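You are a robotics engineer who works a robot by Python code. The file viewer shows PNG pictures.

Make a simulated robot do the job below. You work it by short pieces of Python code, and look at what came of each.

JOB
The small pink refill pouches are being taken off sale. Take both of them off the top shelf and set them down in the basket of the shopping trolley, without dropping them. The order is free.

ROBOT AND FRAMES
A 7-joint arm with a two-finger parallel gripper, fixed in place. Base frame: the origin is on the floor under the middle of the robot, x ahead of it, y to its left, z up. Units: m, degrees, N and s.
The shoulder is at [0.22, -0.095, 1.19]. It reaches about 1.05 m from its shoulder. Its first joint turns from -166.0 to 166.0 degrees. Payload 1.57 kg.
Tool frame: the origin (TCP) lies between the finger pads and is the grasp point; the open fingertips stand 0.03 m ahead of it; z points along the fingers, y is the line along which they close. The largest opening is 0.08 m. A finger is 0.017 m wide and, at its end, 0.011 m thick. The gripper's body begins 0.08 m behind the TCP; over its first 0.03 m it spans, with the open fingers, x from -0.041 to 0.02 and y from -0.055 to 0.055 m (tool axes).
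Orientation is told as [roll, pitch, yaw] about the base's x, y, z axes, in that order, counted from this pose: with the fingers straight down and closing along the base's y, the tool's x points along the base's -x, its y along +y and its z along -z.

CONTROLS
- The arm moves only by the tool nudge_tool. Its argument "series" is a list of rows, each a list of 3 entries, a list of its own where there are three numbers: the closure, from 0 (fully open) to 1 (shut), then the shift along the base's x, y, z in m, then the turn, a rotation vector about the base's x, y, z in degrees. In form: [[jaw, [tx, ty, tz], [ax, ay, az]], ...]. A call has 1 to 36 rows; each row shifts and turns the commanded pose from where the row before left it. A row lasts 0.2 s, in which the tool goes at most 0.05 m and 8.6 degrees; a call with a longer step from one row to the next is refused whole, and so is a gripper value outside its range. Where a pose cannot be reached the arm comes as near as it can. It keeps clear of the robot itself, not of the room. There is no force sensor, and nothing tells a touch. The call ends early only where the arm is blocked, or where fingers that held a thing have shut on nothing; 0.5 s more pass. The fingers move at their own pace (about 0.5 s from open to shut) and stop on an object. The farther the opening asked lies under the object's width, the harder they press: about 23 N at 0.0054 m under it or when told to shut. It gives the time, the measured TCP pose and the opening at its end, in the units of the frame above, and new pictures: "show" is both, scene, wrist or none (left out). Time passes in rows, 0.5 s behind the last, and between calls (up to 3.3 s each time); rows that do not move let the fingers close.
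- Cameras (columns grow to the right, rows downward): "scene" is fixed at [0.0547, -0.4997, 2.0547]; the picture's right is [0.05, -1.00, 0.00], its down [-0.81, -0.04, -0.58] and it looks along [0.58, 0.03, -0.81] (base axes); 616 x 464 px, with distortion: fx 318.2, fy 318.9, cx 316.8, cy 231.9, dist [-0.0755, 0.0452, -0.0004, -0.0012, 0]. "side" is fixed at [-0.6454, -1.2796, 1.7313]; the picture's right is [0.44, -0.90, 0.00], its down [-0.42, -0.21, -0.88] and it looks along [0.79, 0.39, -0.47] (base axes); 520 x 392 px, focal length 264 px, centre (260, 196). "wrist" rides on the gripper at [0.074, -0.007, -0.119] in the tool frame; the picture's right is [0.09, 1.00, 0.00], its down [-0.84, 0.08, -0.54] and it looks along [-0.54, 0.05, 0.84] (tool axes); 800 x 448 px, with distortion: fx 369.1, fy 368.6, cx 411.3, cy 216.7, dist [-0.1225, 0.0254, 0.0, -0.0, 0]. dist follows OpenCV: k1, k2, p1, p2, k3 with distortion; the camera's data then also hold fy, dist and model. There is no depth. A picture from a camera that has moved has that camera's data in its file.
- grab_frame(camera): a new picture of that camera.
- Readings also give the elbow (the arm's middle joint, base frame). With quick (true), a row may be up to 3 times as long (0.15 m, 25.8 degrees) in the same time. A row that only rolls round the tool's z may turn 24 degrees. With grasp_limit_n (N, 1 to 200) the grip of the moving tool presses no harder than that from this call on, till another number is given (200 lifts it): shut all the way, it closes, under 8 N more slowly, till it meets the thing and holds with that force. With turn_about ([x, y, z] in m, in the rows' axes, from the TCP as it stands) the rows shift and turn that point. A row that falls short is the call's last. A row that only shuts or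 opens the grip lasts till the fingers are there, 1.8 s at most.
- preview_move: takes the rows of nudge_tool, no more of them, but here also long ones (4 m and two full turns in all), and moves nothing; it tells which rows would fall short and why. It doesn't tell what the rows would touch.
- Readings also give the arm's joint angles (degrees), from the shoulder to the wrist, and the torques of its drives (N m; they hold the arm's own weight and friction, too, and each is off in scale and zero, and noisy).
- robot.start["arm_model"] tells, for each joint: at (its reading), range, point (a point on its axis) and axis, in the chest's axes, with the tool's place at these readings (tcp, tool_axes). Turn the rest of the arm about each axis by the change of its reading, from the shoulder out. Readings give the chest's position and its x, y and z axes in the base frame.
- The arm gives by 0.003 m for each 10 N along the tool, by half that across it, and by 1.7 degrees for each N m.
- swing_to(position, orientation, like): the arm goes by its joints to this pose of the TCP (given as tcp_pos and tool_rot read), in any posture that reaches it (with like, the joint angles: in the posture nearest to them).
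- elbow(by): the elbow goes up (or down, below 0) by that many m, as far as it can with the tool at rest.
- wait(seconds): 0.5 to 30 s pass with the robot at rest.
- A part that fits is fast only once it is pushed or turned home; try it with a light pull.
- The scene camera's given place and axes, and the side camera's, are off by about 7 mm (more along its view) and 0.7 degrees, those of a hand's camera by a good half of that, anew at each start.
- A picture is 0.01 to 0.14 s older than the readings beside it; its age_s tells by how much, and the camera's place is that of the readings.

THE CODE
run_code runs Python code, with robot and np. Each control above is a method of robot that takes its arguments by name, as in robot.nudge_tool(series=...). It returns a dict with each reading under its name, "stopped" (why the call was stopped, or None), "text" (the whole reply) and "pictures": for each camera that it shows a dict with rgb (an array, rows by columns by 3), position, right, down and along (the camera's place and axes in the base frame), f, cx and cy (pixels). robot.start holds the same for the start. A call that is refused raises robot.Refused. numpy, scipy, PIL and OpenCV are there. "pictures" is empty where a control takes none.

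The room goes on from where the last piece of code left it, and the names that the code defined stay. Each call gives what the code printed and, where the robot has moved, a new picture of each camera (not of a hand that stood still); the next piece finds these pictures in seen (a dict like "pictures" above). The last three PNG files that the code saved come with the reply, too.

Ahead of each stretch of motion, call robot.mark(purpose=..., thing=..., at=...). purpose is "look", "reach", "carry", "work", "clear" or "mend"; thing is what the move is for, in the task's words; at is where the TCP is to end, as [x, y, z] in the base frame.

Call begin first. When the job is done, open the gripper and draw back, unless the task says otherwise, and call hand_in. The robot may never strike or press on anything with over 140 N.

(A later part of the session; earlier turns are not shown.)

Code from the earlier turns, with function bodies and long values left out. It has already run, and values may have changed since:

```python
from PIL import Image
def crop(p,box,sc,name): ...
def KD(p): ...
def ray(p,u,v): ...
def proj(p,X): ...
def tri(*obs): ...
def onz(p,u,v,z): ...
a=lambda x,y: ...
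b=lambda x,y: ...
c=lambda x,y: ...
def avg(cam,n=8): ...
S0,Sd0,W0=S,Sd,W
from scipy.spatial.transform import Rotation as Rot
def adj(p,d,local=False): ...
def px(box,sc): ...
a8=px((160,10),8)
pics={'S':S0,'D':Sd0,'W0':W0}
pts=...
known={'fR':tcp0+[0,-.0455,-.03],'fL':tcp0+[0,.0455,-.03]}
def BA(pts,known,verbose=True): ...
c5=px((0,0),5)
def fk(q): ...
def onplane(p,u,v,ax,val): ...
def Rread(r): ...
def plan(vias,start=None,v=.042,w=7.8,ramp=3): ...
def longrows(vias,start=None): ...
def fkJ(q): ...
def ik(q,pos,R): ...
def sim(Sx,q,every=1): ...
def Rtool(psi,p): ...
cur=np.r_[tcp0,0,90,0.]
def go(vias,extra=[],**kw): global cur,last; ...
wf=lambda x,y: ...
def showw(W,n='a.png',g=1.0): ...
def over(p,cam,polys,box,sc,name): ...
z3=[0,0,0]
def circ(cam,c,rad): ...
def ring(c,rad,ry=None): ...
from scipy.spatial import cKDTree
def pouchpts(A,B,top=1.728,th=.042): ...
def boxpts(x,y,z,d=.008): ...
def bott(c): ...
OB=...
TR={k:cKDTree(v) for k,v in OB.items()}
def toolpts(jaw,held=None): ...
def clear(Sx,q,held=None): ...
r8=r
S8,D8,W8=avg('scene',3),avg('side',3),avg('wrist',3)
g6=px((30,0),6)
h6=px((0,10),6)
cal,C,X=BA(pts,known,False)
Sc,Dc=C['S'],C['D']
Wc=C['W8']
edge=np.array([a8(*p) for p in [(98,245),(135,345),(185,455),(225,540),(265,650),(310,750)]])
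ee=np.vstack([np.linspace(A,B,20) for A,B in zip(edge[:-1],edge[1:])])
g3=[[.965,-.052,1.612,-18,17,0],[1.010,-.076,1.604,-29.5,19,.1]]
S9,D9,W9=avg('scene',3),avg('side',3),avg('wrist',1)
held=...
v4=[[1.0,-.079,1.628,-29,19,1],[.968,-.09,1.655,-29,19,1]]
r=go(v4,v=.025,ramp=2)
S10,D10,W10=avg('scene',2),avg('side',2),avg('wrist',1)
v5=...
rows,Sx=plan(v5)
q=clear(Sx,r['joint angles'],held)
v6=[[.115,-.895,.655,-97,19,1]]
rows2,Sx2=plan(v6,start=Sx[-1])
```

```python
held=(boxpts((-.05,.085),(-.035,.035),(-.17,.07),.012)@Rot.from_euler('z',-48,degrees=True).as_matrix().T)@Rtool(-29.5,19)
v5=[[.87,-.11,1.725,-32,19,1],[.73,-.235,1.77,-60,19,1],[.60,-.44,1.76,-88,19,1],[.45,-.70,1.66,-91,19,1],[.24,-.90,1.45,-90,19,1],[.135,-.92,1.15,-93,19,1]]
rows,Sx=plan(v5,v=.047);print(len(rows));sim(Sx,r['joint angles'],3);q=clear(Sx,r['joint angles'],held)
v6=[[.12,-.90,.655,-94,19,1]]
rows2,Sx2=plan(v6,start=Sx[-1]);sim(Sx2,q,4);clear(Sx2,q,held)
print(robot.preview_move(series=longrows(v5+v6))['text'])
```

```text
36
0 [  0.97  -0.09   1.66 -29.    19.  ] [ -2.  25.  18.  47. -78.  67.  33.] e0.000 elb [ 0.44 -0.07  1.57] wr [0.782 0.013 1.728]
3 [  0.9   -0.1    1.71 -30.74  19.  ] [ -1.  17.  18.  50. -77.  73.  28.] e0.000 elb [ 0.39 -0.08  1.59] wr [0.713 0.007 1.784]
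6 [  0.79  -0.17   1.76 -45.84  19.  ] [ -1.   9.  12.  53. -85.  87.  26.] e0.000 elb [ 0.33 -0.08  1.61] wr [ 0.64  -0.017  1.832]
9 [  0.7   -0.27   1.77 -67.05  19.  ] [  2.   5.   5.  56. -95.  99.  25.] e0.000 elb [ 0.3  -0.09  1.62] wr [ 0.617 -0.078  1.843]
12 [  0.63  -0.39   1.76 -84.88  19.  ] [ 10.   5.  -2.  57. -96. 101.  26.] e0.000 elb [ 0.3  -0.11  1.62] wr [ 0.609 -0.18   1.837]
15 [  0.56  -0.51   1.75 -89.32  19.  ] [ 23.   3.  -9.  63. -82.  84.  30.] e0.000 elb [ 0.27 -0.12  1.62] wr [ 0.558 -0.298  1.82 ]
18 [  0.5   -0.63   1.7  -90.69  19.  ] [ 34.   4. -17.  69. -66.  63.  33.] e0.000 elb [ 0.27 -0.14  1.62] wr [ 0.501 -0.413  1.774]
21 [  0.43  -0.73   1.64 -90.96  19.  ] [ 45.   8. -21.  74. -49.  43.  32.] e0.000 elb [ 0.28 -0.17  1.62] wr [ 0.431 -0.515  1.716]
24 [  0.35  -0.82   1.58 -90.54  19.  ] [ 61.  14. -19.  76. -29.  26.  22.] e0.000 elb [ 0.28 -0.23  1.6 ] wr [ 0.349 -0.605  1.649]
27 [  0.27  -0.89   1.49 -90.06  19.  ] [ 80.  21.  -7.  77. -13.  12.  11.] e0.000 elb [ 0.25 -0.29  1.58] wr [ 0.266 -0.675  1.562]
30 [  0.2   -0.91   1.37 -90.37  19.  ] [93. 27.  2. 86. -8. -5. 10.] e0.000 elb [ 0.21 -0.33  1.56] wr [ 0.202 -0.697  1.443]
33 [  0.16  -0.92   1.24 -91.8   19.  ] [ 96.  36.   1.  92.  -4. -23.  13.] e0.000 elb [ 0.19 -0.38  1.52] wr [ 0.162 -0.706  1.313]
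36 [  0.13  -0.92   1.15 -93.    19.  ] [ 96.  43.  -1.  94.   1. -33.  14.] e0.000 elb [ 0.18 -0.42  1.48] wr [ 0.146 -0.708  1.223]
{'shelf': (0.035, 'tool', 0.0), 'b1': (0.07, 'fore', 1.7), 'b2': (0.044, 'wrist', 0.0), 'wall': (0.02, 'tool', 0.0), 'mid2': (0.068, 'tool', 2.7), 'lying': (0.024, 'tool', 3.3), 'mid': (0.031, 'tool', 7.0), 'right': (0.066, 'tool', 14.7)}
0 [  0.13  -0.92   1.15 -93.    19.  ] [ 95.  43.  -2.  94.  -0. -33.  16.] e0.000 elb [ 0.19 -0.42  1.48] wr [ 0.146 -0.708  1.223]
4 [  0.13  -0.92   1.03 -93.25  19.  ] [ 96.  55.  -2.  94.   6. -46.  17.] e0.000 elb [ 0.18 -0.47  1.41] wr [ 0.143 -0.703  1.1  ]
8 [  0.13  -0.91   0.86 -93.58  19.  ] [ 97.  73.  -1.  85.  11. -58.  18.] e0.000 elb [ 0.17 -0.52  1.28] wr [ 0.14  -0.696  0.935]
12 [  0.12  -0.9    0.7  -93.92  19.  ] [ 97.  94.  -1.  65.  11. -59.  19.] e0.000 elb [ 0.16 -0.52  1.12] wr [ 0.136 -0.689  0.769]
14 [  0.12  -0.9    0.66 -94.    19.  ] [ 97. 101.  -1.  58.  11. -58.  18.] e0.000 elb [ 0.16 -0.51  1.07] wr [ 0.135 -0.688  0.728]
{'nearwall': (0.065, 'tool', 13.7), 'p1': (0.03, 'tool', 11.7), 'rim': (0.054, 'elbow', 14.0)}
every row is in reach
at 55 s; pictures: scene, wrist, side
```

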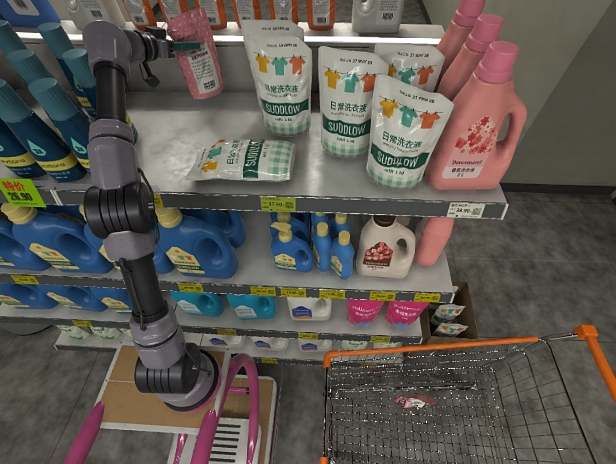

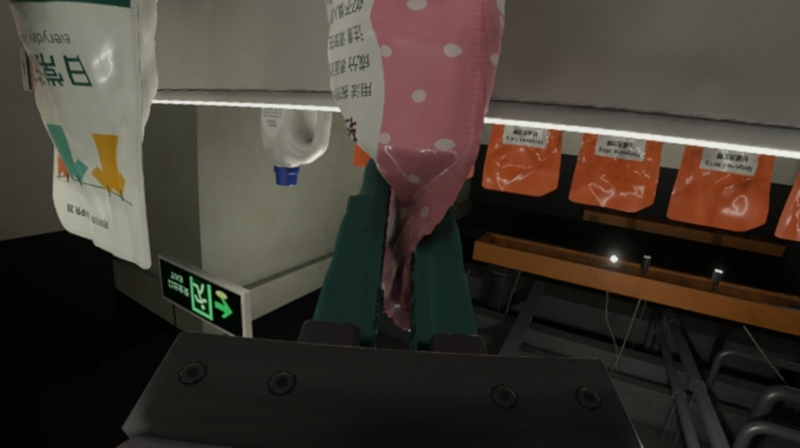

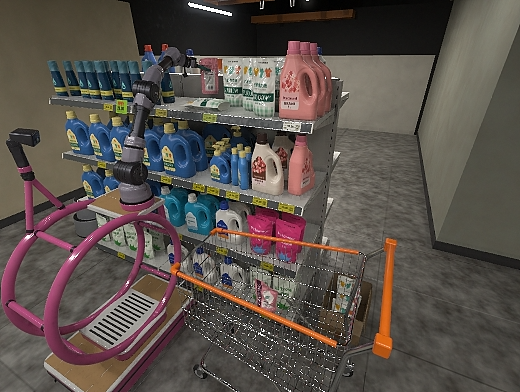

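```python
robot.mark(purpose='carry',thing='back small pink refill pouch',at=[.115,-.90,.653])
r=go(v5,v=.047);r11=r
S11,D11,W11=avg('scene',2),avg('side',2),avg('wrist',1)
crop(S11,(310,290,550,464),6,'b.png');crop(D11,(180,160,360,340),7,'c.png')
v6=[[.112,-.905,.76,-94,19,1],[.112,-.90,.653,-94,19,1]]
rows2,Sx2=plan(v6);sim(Sx2,r['joint angles'],4);clear(Sx2,r['joint angles'],held)
```

```text
36 rows; time_s: 62.3
tcp_pos: [0.1377, -0.9211, 1.1484]
tool_rot: [-0.1, -70.8, -92.6]
width: 0.0087
joint angles: [96.2, 42.7, -0.8, 94.7, 0.0, -33.2, 15.1]
joint torques: [-0.31, -36.18, -0.43, -11.89, 0.04, -1.73, 0.04]
elbow: [0.1815, -0.4172, 1.4825]
joints allow a turn about the tool's z of: [290.0, -340.0]
chest position: [0.2203, -0.0027, 1.1899]
chest axes: [[1.0, 0.0, -0.0006], [0.0, 1.0, 0.0022], [0.0006, -0.0022, 1.0]]
err [ 0.0027 -0.0011 -0.0016] [0.2  0.02 0.31]
0 [  0.13  -0.92   1.15 -93.    19.  ] [ 96.  43.  -1.  94.   0. -33.  15.] e0.000 elb [ 0.18 -0.42  1.48] wr [ 0.146 -0.708  1.223]
4 [  0.12  -0.92   1.03 -93.5   19.  ] [ 97.  55.  -1.  93.   5. -46.  16.] e0.000 elb [ 0.17 -0.47  1.41] wr [ 0.136 -0.703  1.099]
8 [  0.11  -0.91   0.86 -93.92  19.  ] [ 99.  73.  -0.  85.   9. -57.  18.] e0.000 elb [ 0.16 -0.52  1.28] wr [ 0.128 -0.697  0.934]
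12 [  0.11  -0.9    0.69 -94.    19.  ] [ 99.  95.   0.  65.  10. -59.  18.] e0.000 elb [ 0.15 -0.52  1.11] wr [ 0.127 -0.69   0.768]
14 [  0.11  -0.9    0.65 -94.    19.  ] [ 99. 101.  -0.  57.   9. -57.  18.] e0.000 elb [ 0.16 -0.51  1.07] wr [ 0.127 -0.688  0.726]
{'nearwall': (0.057, 'tool', 9.7), 'p1': (0.039, 'tool', 11.7), 'rim': (0.051, 'elbow', 14.0)}
at 63 s; pictures: scene, wrist, side, b.png, c.png
```

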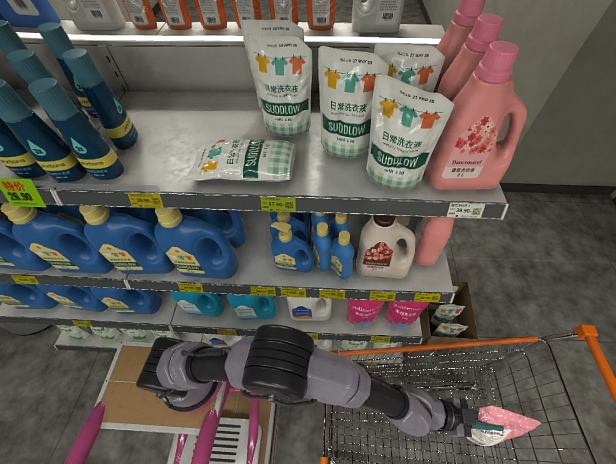

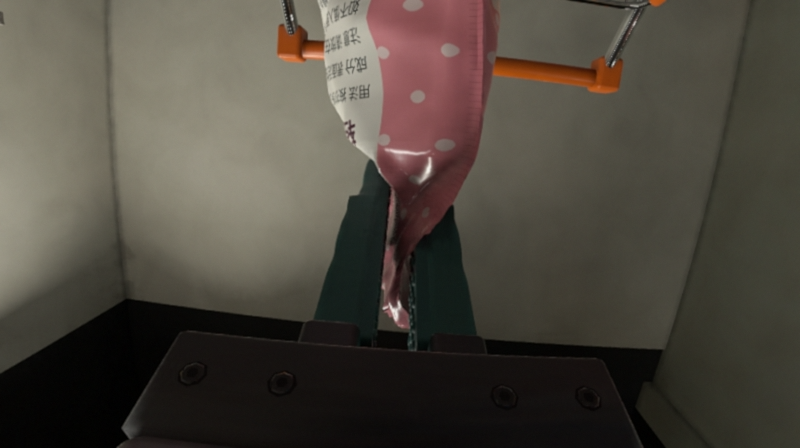

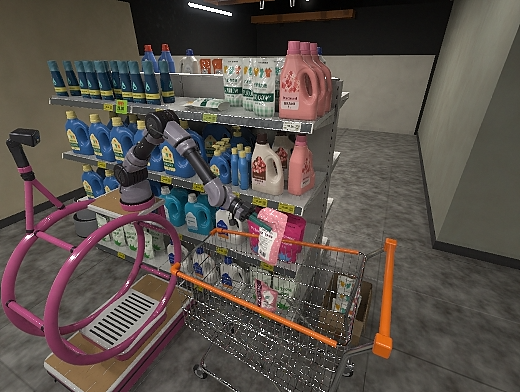

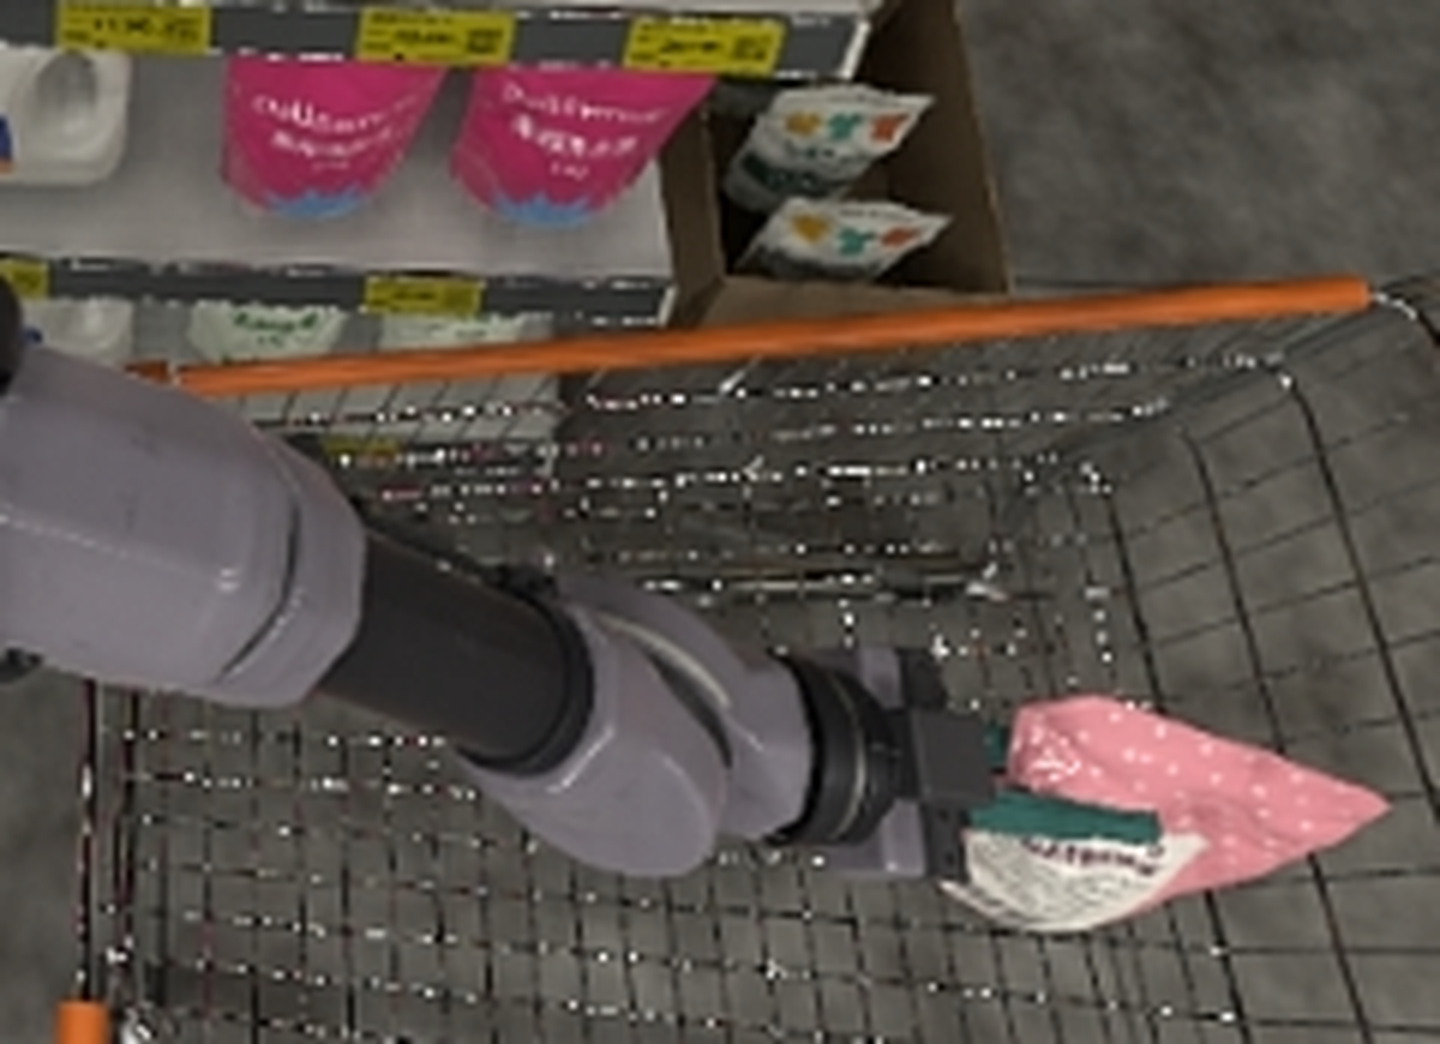

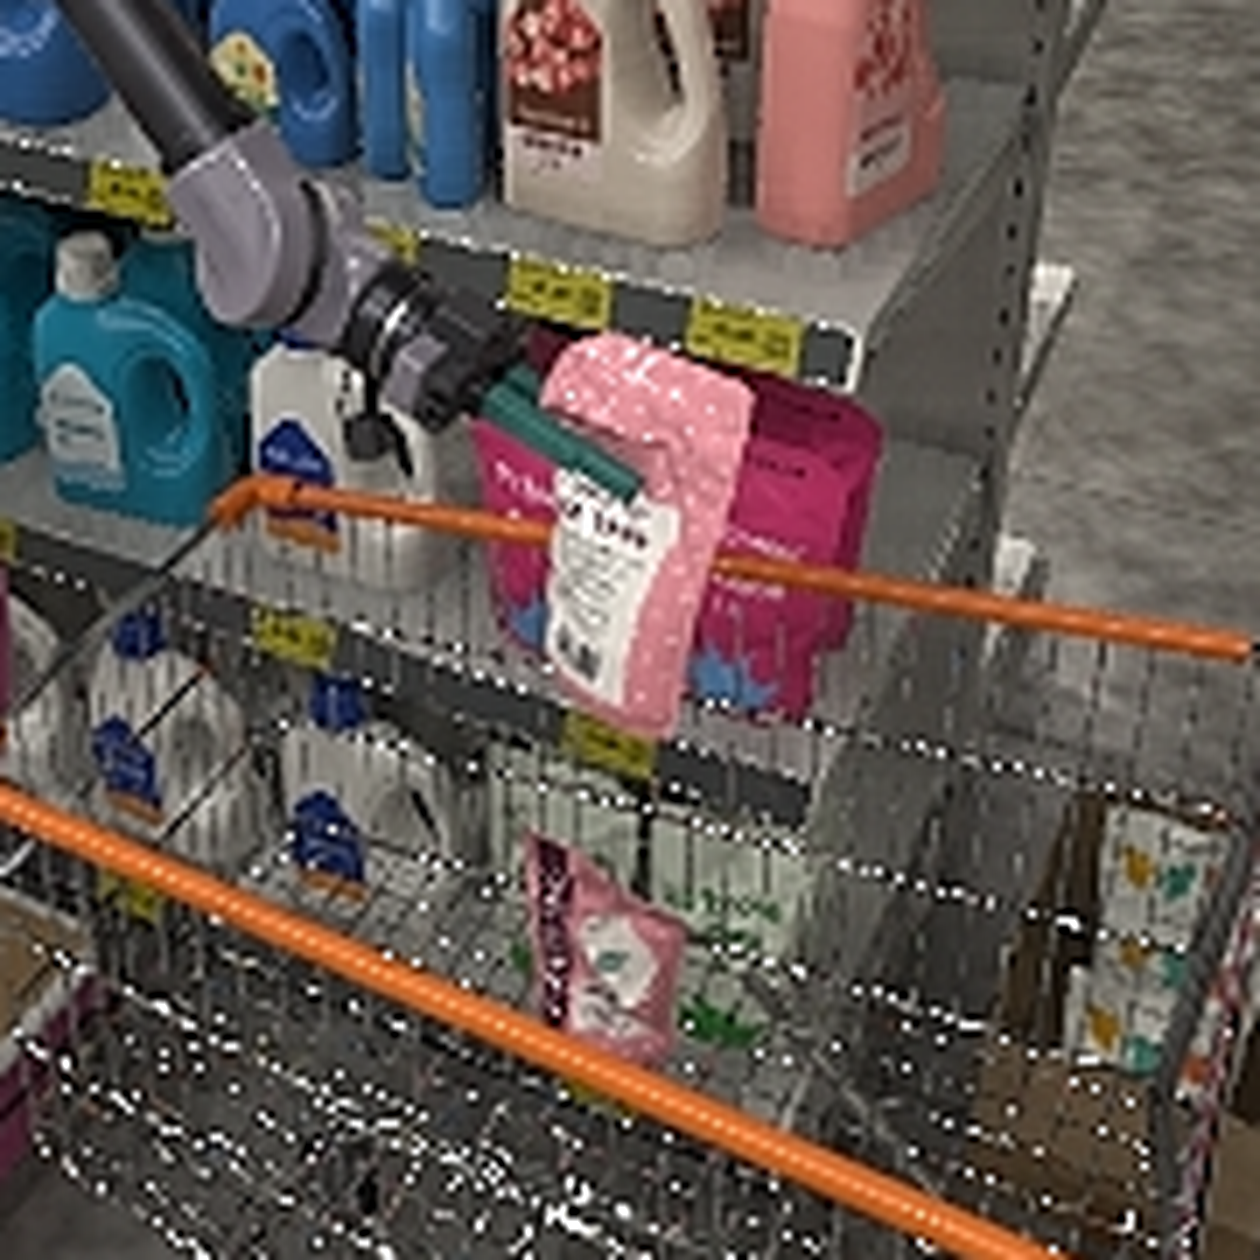

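```python
r=go(v6,ramp=5);r12=r
S12,D12,W12=avg('scene',2),avg('side',2),avg('wrist',1)
crop(S12,(310,320,520,464),6,'b.png');crop(D12,(170,220,340,380),7,'c.png')
```

```text
16 rows; time_s: 69.9
tcp_pos: [0.1115, -0.9025, 0.6538]
tool_rot: [-0.1, -70.9, -93.6]
width: 0.0082
joint angles: [98.5, 100.5, -0.9, 57.7, 9.3, -57.8, 18.8]
joint torques: [0.53, -36.98, -0.25, -7.61, -0.04, -1.26, 0.09]
elbow: [0.1595, -0.5109, 1.0722]
joints allow a turn about the tool's z of: [210.0, -240.0]
chest position: [0.2202, -0.0027, 1.1899]
chest axes: [[1.0, 0.0, -0.0005], [0.0, 1.0, 0.0022], [0.0005, -0.0022, 1.0]]
err [-0.0005 -0.0025  0.0008] [0.1  0.03 0.31]
at 70 s; pictures: scene, wrist, side, b.png, c.png
```

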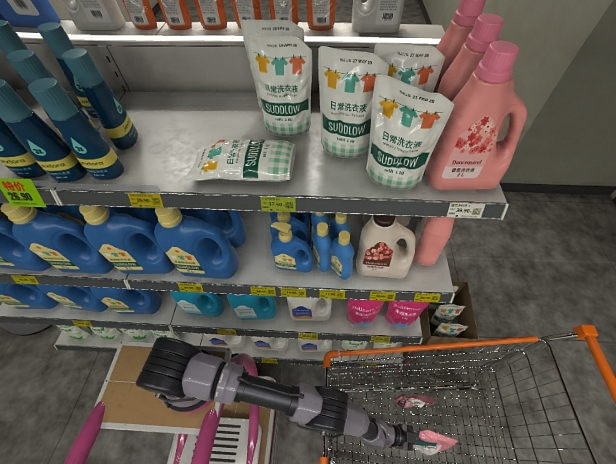

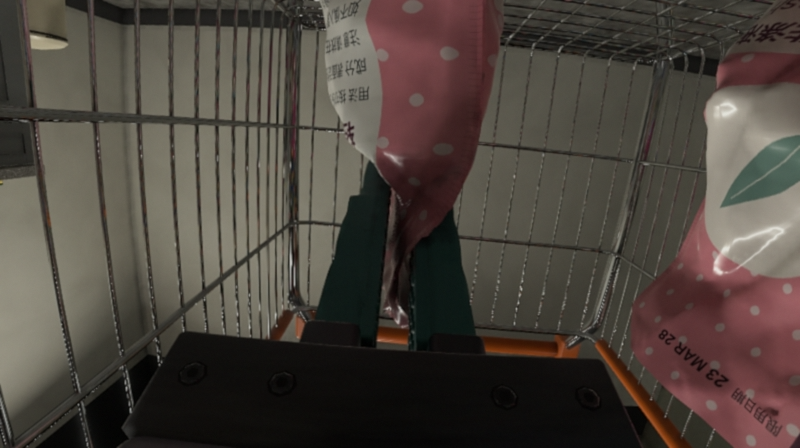

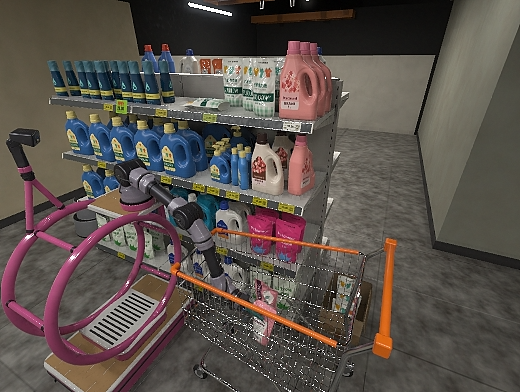

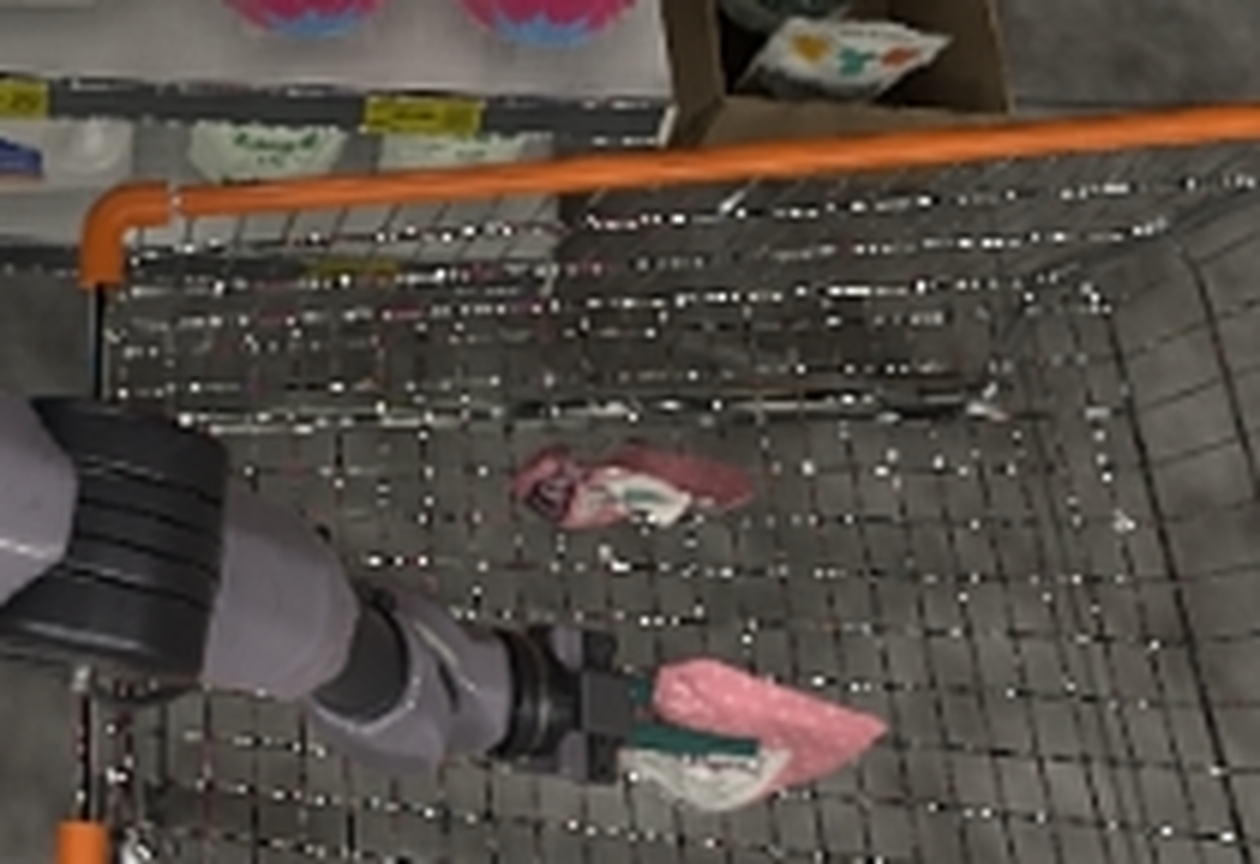

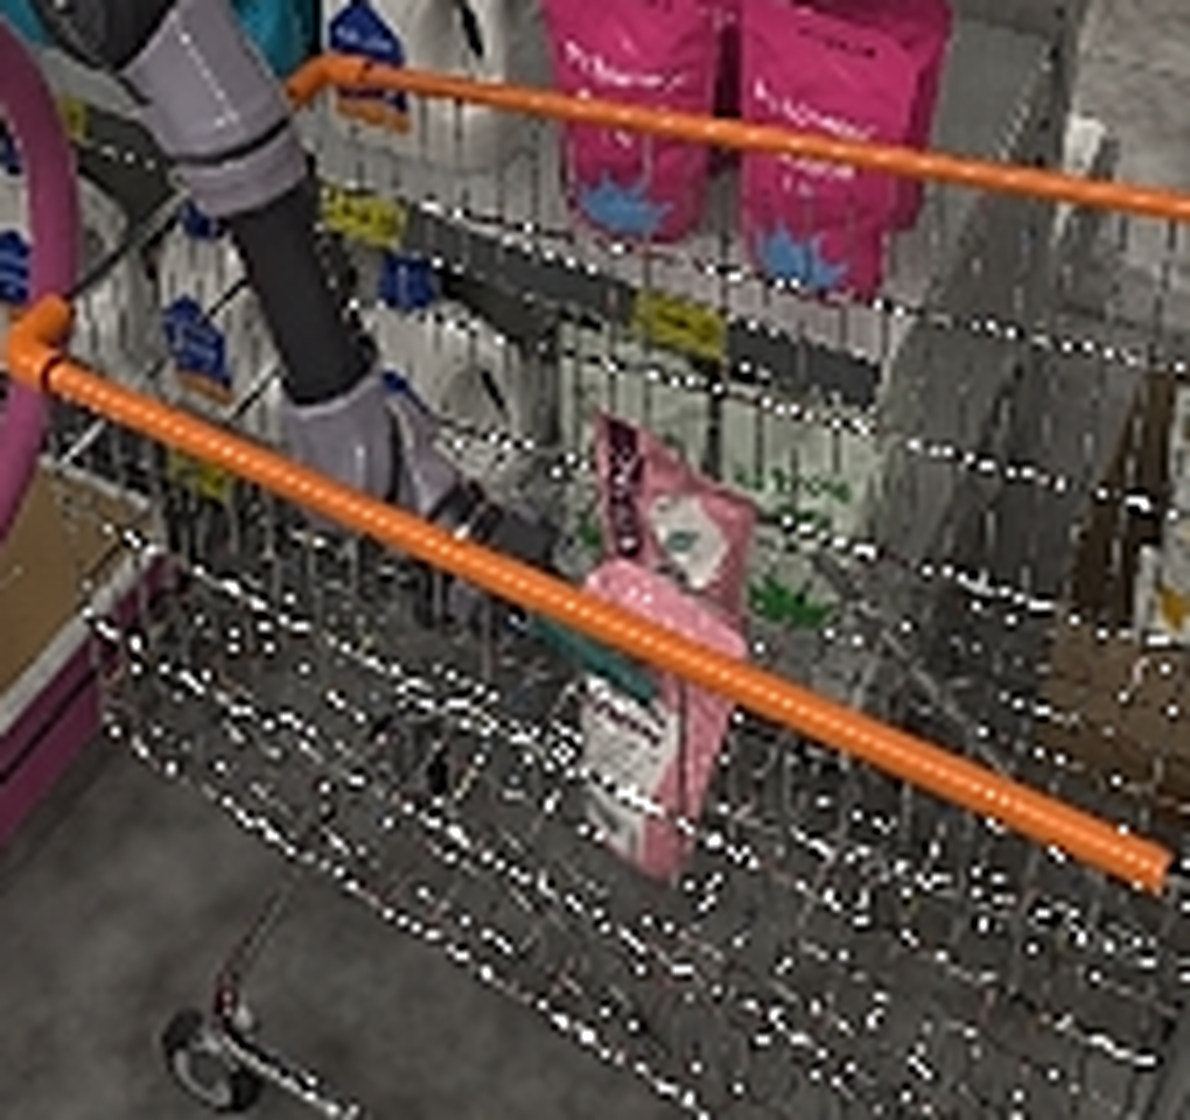

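```python
robot.mark(purpose='clear',thing='back small pink refill pouch',at=[.13,-.85,1.03])
r=robot.nudge_tool(series=[[1,[0,0,-.004],z3],[.65,z3,z3],[0,z3,z3]]);cur[5]=0;cur[2]-=.004;print(r['text'])
S13,D13,W13=avg('scene',2),avg('side',2),avg('wrist',1)
showw(W13,g=1.5)
crop(S13,(370,380,480,464),11,'b.png')
```

```text
time_s: 77.3
tcp_pos: [0.1145, -0.9001, 0.6484]
tool_rot: [-0.1, -70.7, -94.0]
width: 0.0793
joint angles: [98.2, 101.0, -0.9, 57.2, 10.0, -57.4, 18.3]
joint torques: [0.04, -35.08, -0.16, -6.52, 0.11, -0.8, 0.04]
elbow: [0.1585, -0.5126, 1.0669]
joints allow a turn about the tool's z of: [210.0, -230.0]
chest position: [0.2202, -0.0026, 1.1899]
chest axes: [[1.0, 0.0, -0.0005], [0.0, 1.0, 0.0021], [0.0005, -0.0021, 1.0]]
at 78 s; pictures: scene, wrist, side, a.png, b.png
```

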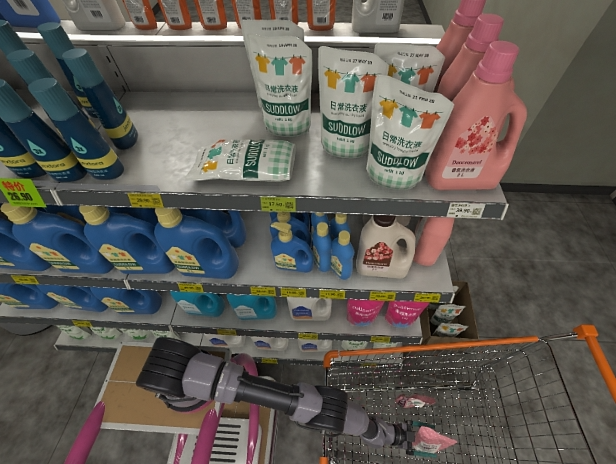

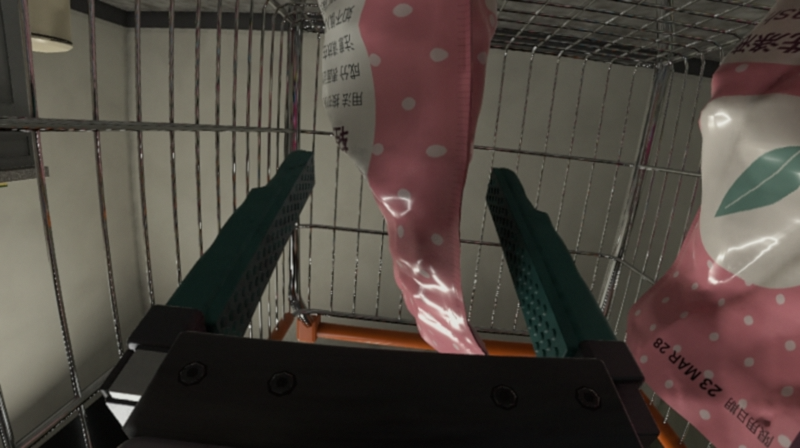

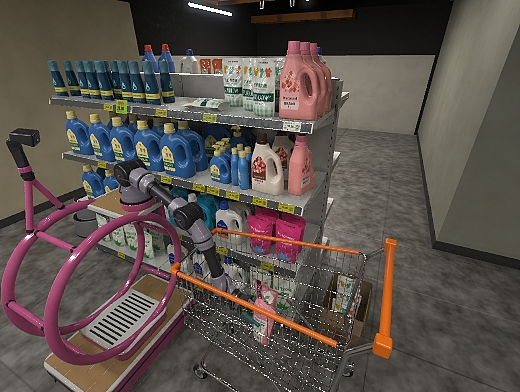

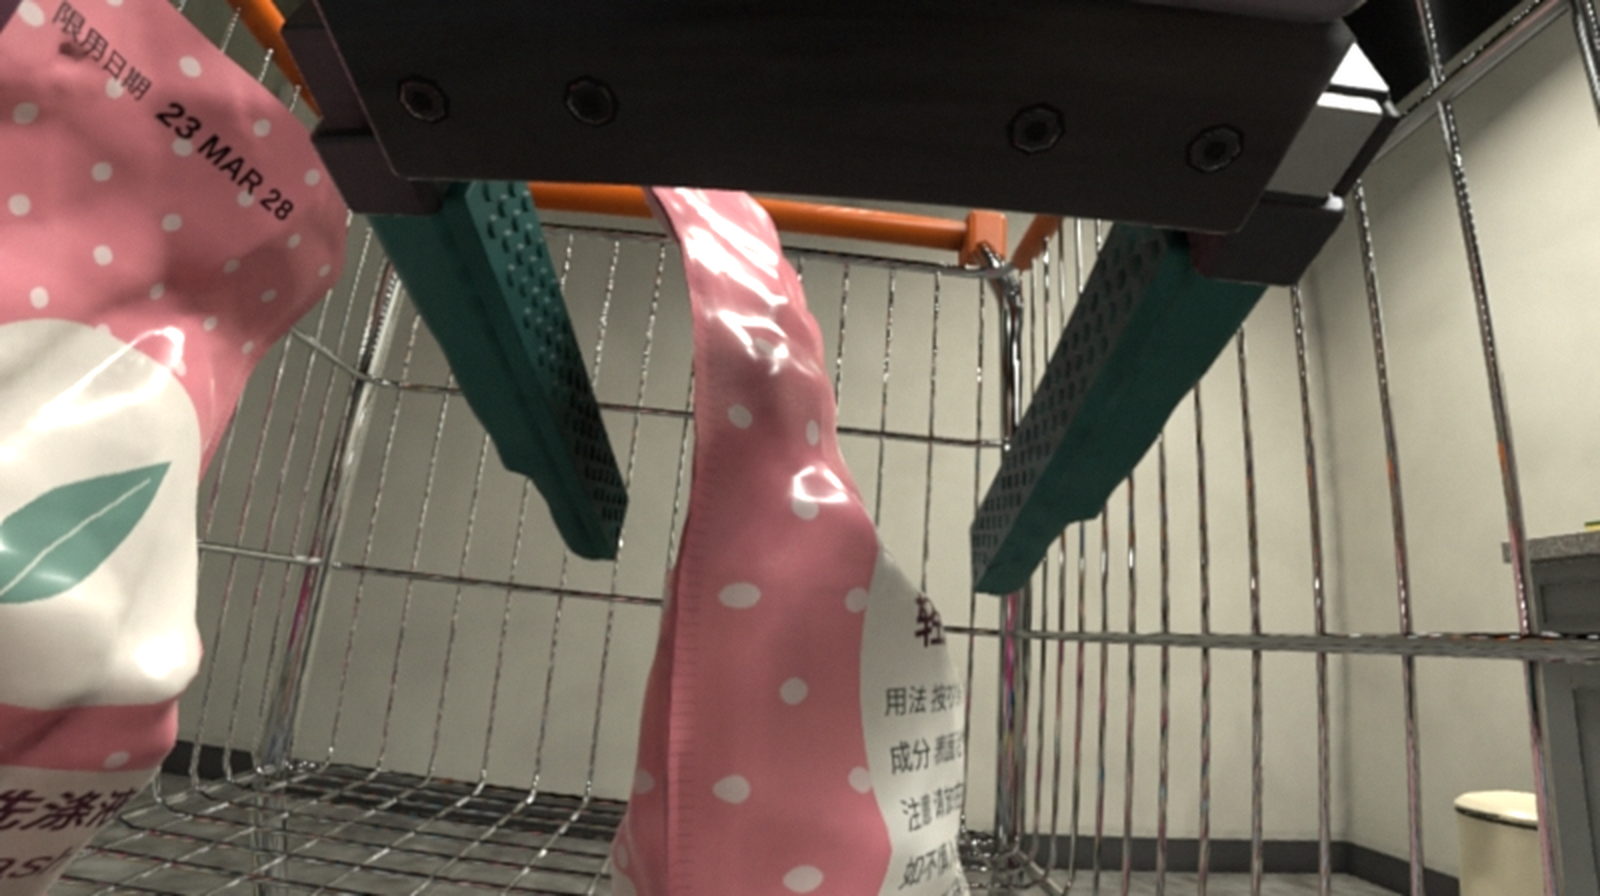

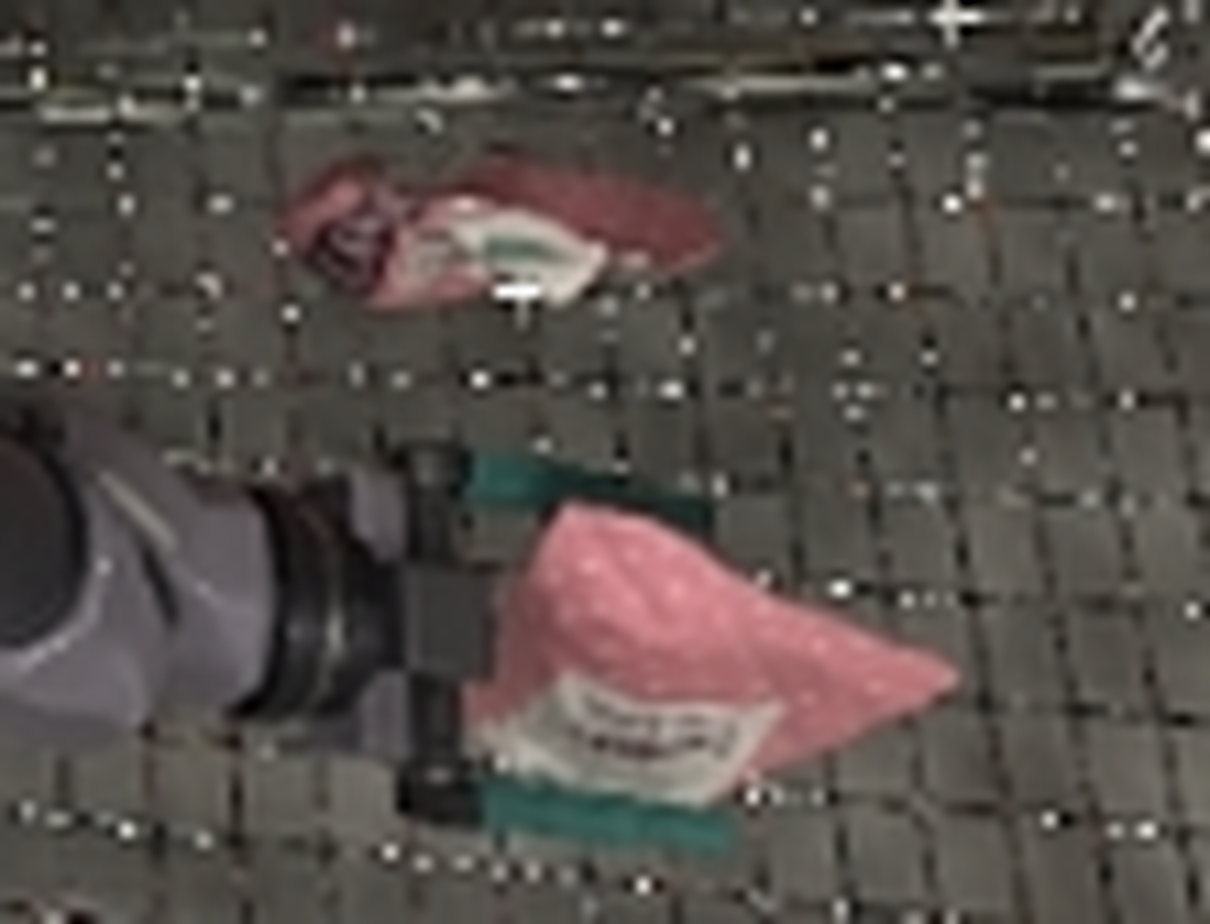

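```python
v7=[[.122,-.86,.70,-94,24,0],[.13,-.84,.80,-94,30,0],[.135,-.84,1.03,-94,33,0]]
rows,Sx=plan(v7);clear(Sx,r['joint angles'])
robot.mark(purpose='clear',thing='back small pink refill pouch',at=v7[-1][:3])
r=go(v7)
S14,D14=avg('scene',6),avg('side',4)
crop(D14,(170,200,400,392),6,'c.png')
Image.fromarray(np.vstack([S0['rgb'][:230],S14['rgb'][:230]])).resize((1232,920),Image.LANCZOS).save('a.png')
crop(S14,(310,300,616,464),4,'b.png')
```

```text
{'rim': (0.047, 'elbow', 0.0), 'nearwall': (0.066, 'tool', 0.0), 'p1': (0.033, 'tool', 3.0)}
12 rows; time_s: 81.0
tcp_pos: [0.1379, -0.8395, 1.0269]
tool_rot: [-0.2, -56.8, -94.0]
width: 0.0793
joint angles: [95.2, 45.1, -2.7, 105.6, 0.7, -32.2, 14.8]
joint torques: [-0.73, -30.74, -0.49, -7.33, 0.09, -0.82, 0.08]
elbow: [0.1877, -0.4281, 1.4661]
joints allow a turn about the tool's z of: [280.0, -330.0]
chest position: [0.2202, -0.0024, 1.1899]
chest axes: [[1.0, 0.0, -0.0005], [0.0, 1.0, 0.0019], [0.0005, -0.0019, 1.0]]
err [ 0.0029  0.0005 -0.0031] [ 0.21  0.1  -0.17]
at 81 s; pictures: scene, wrist, side, c.png, a.png, b.png
```

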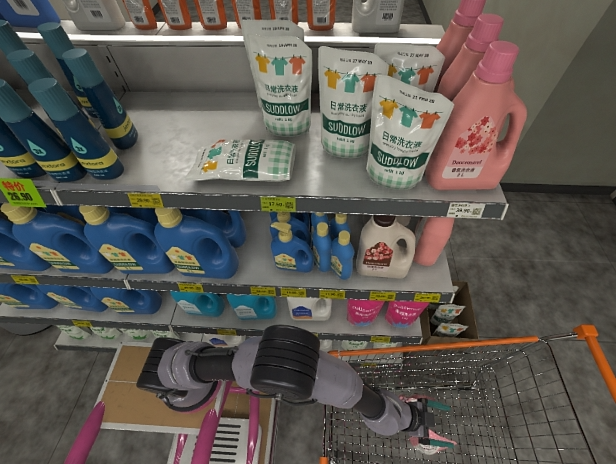

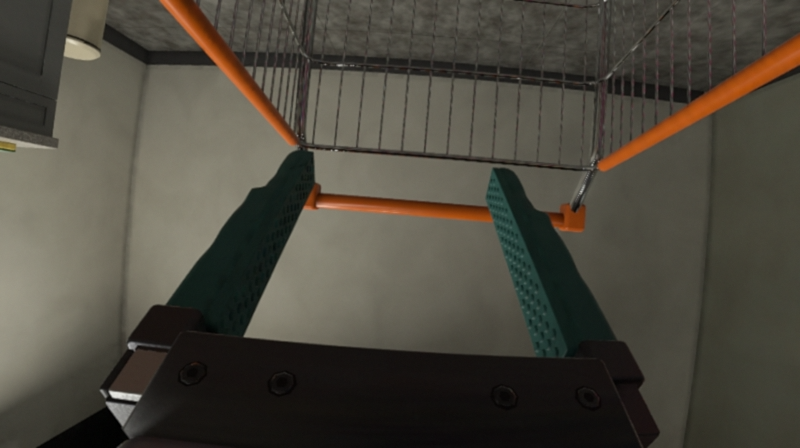

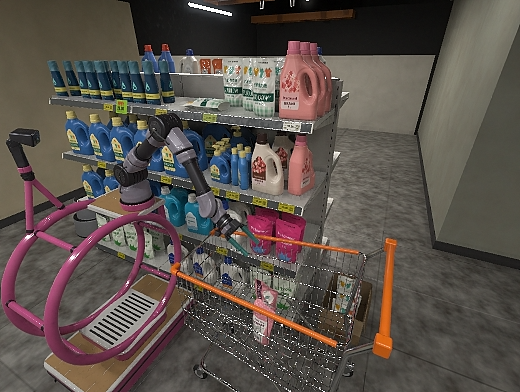

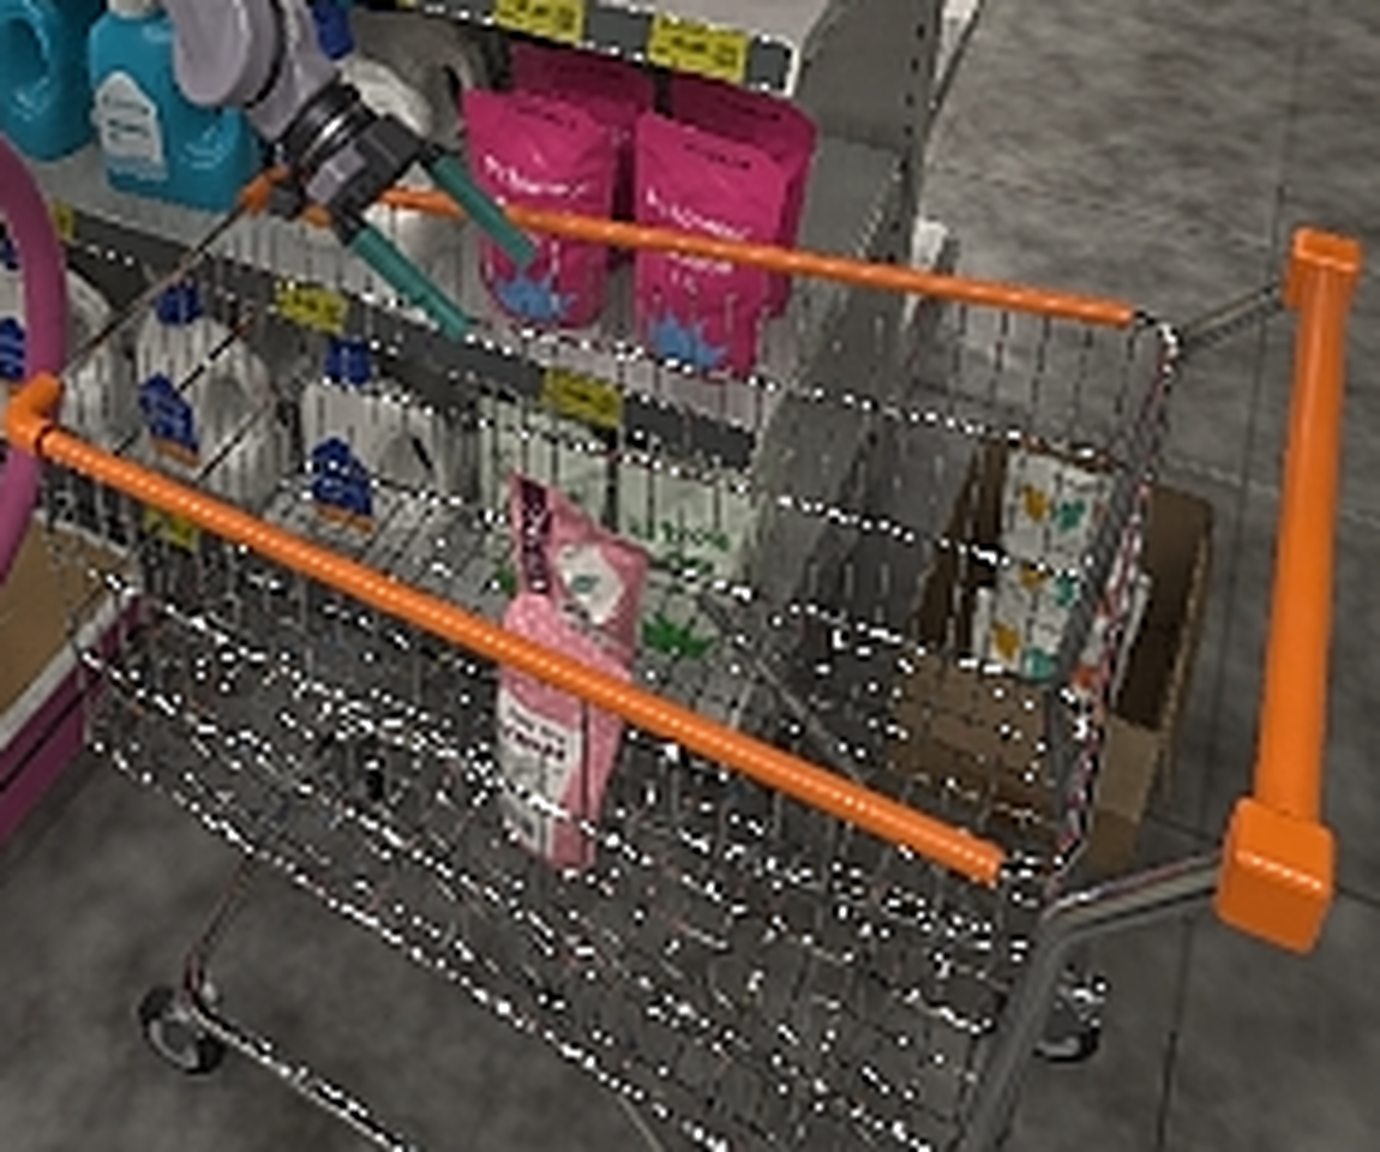

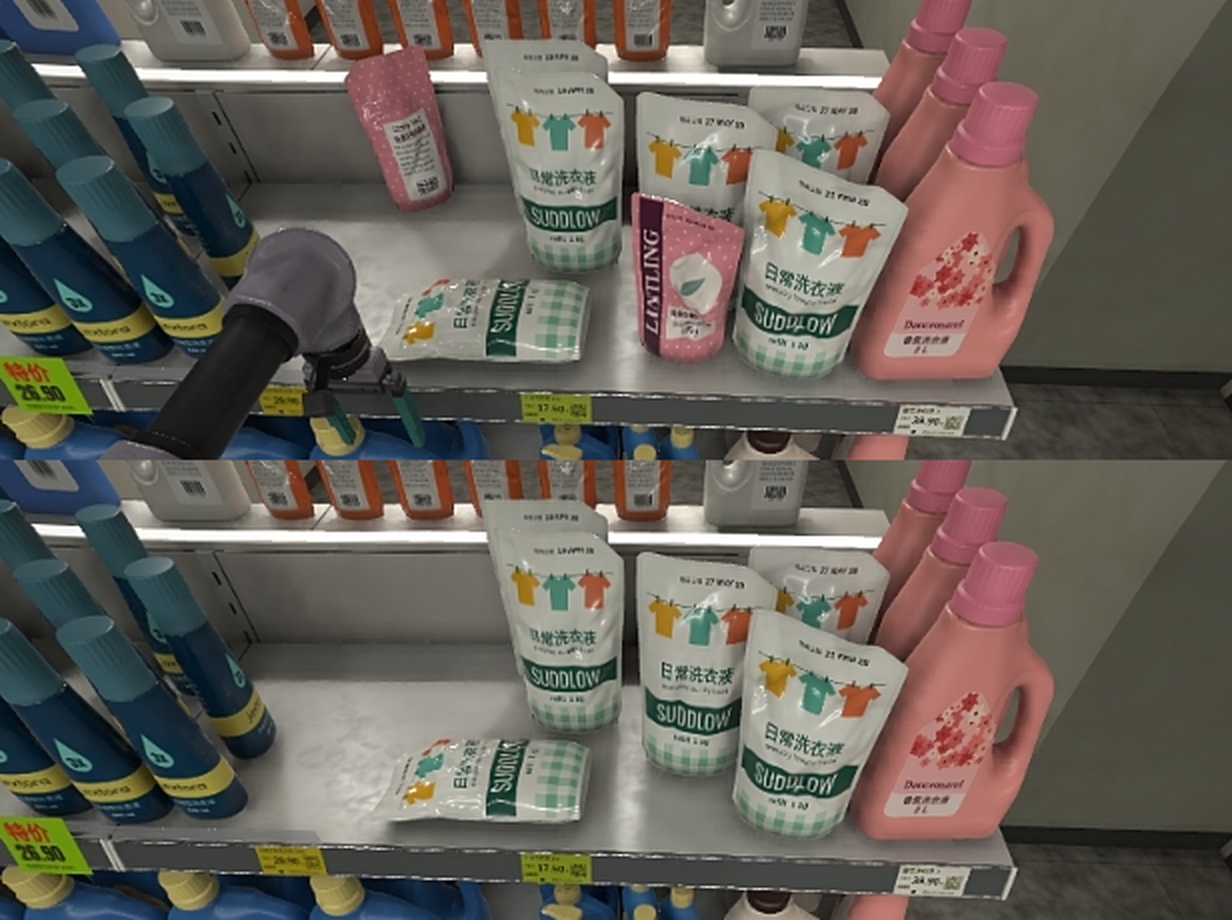

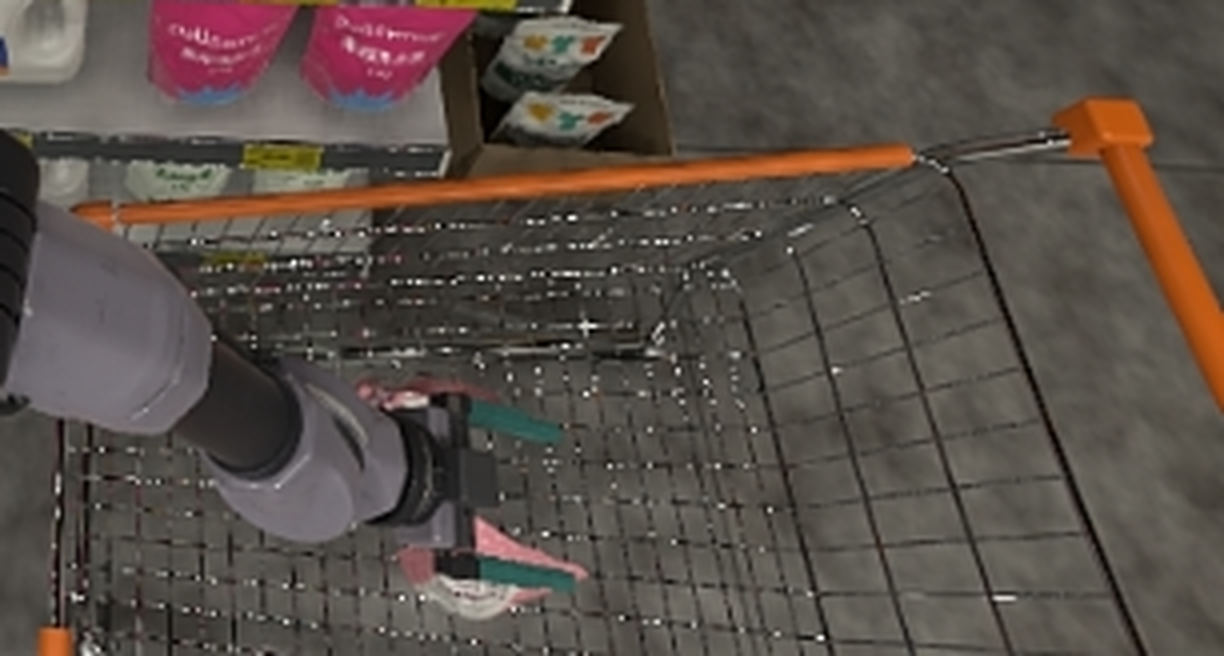

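Request:
hand_in()

```text
Handed in.
```

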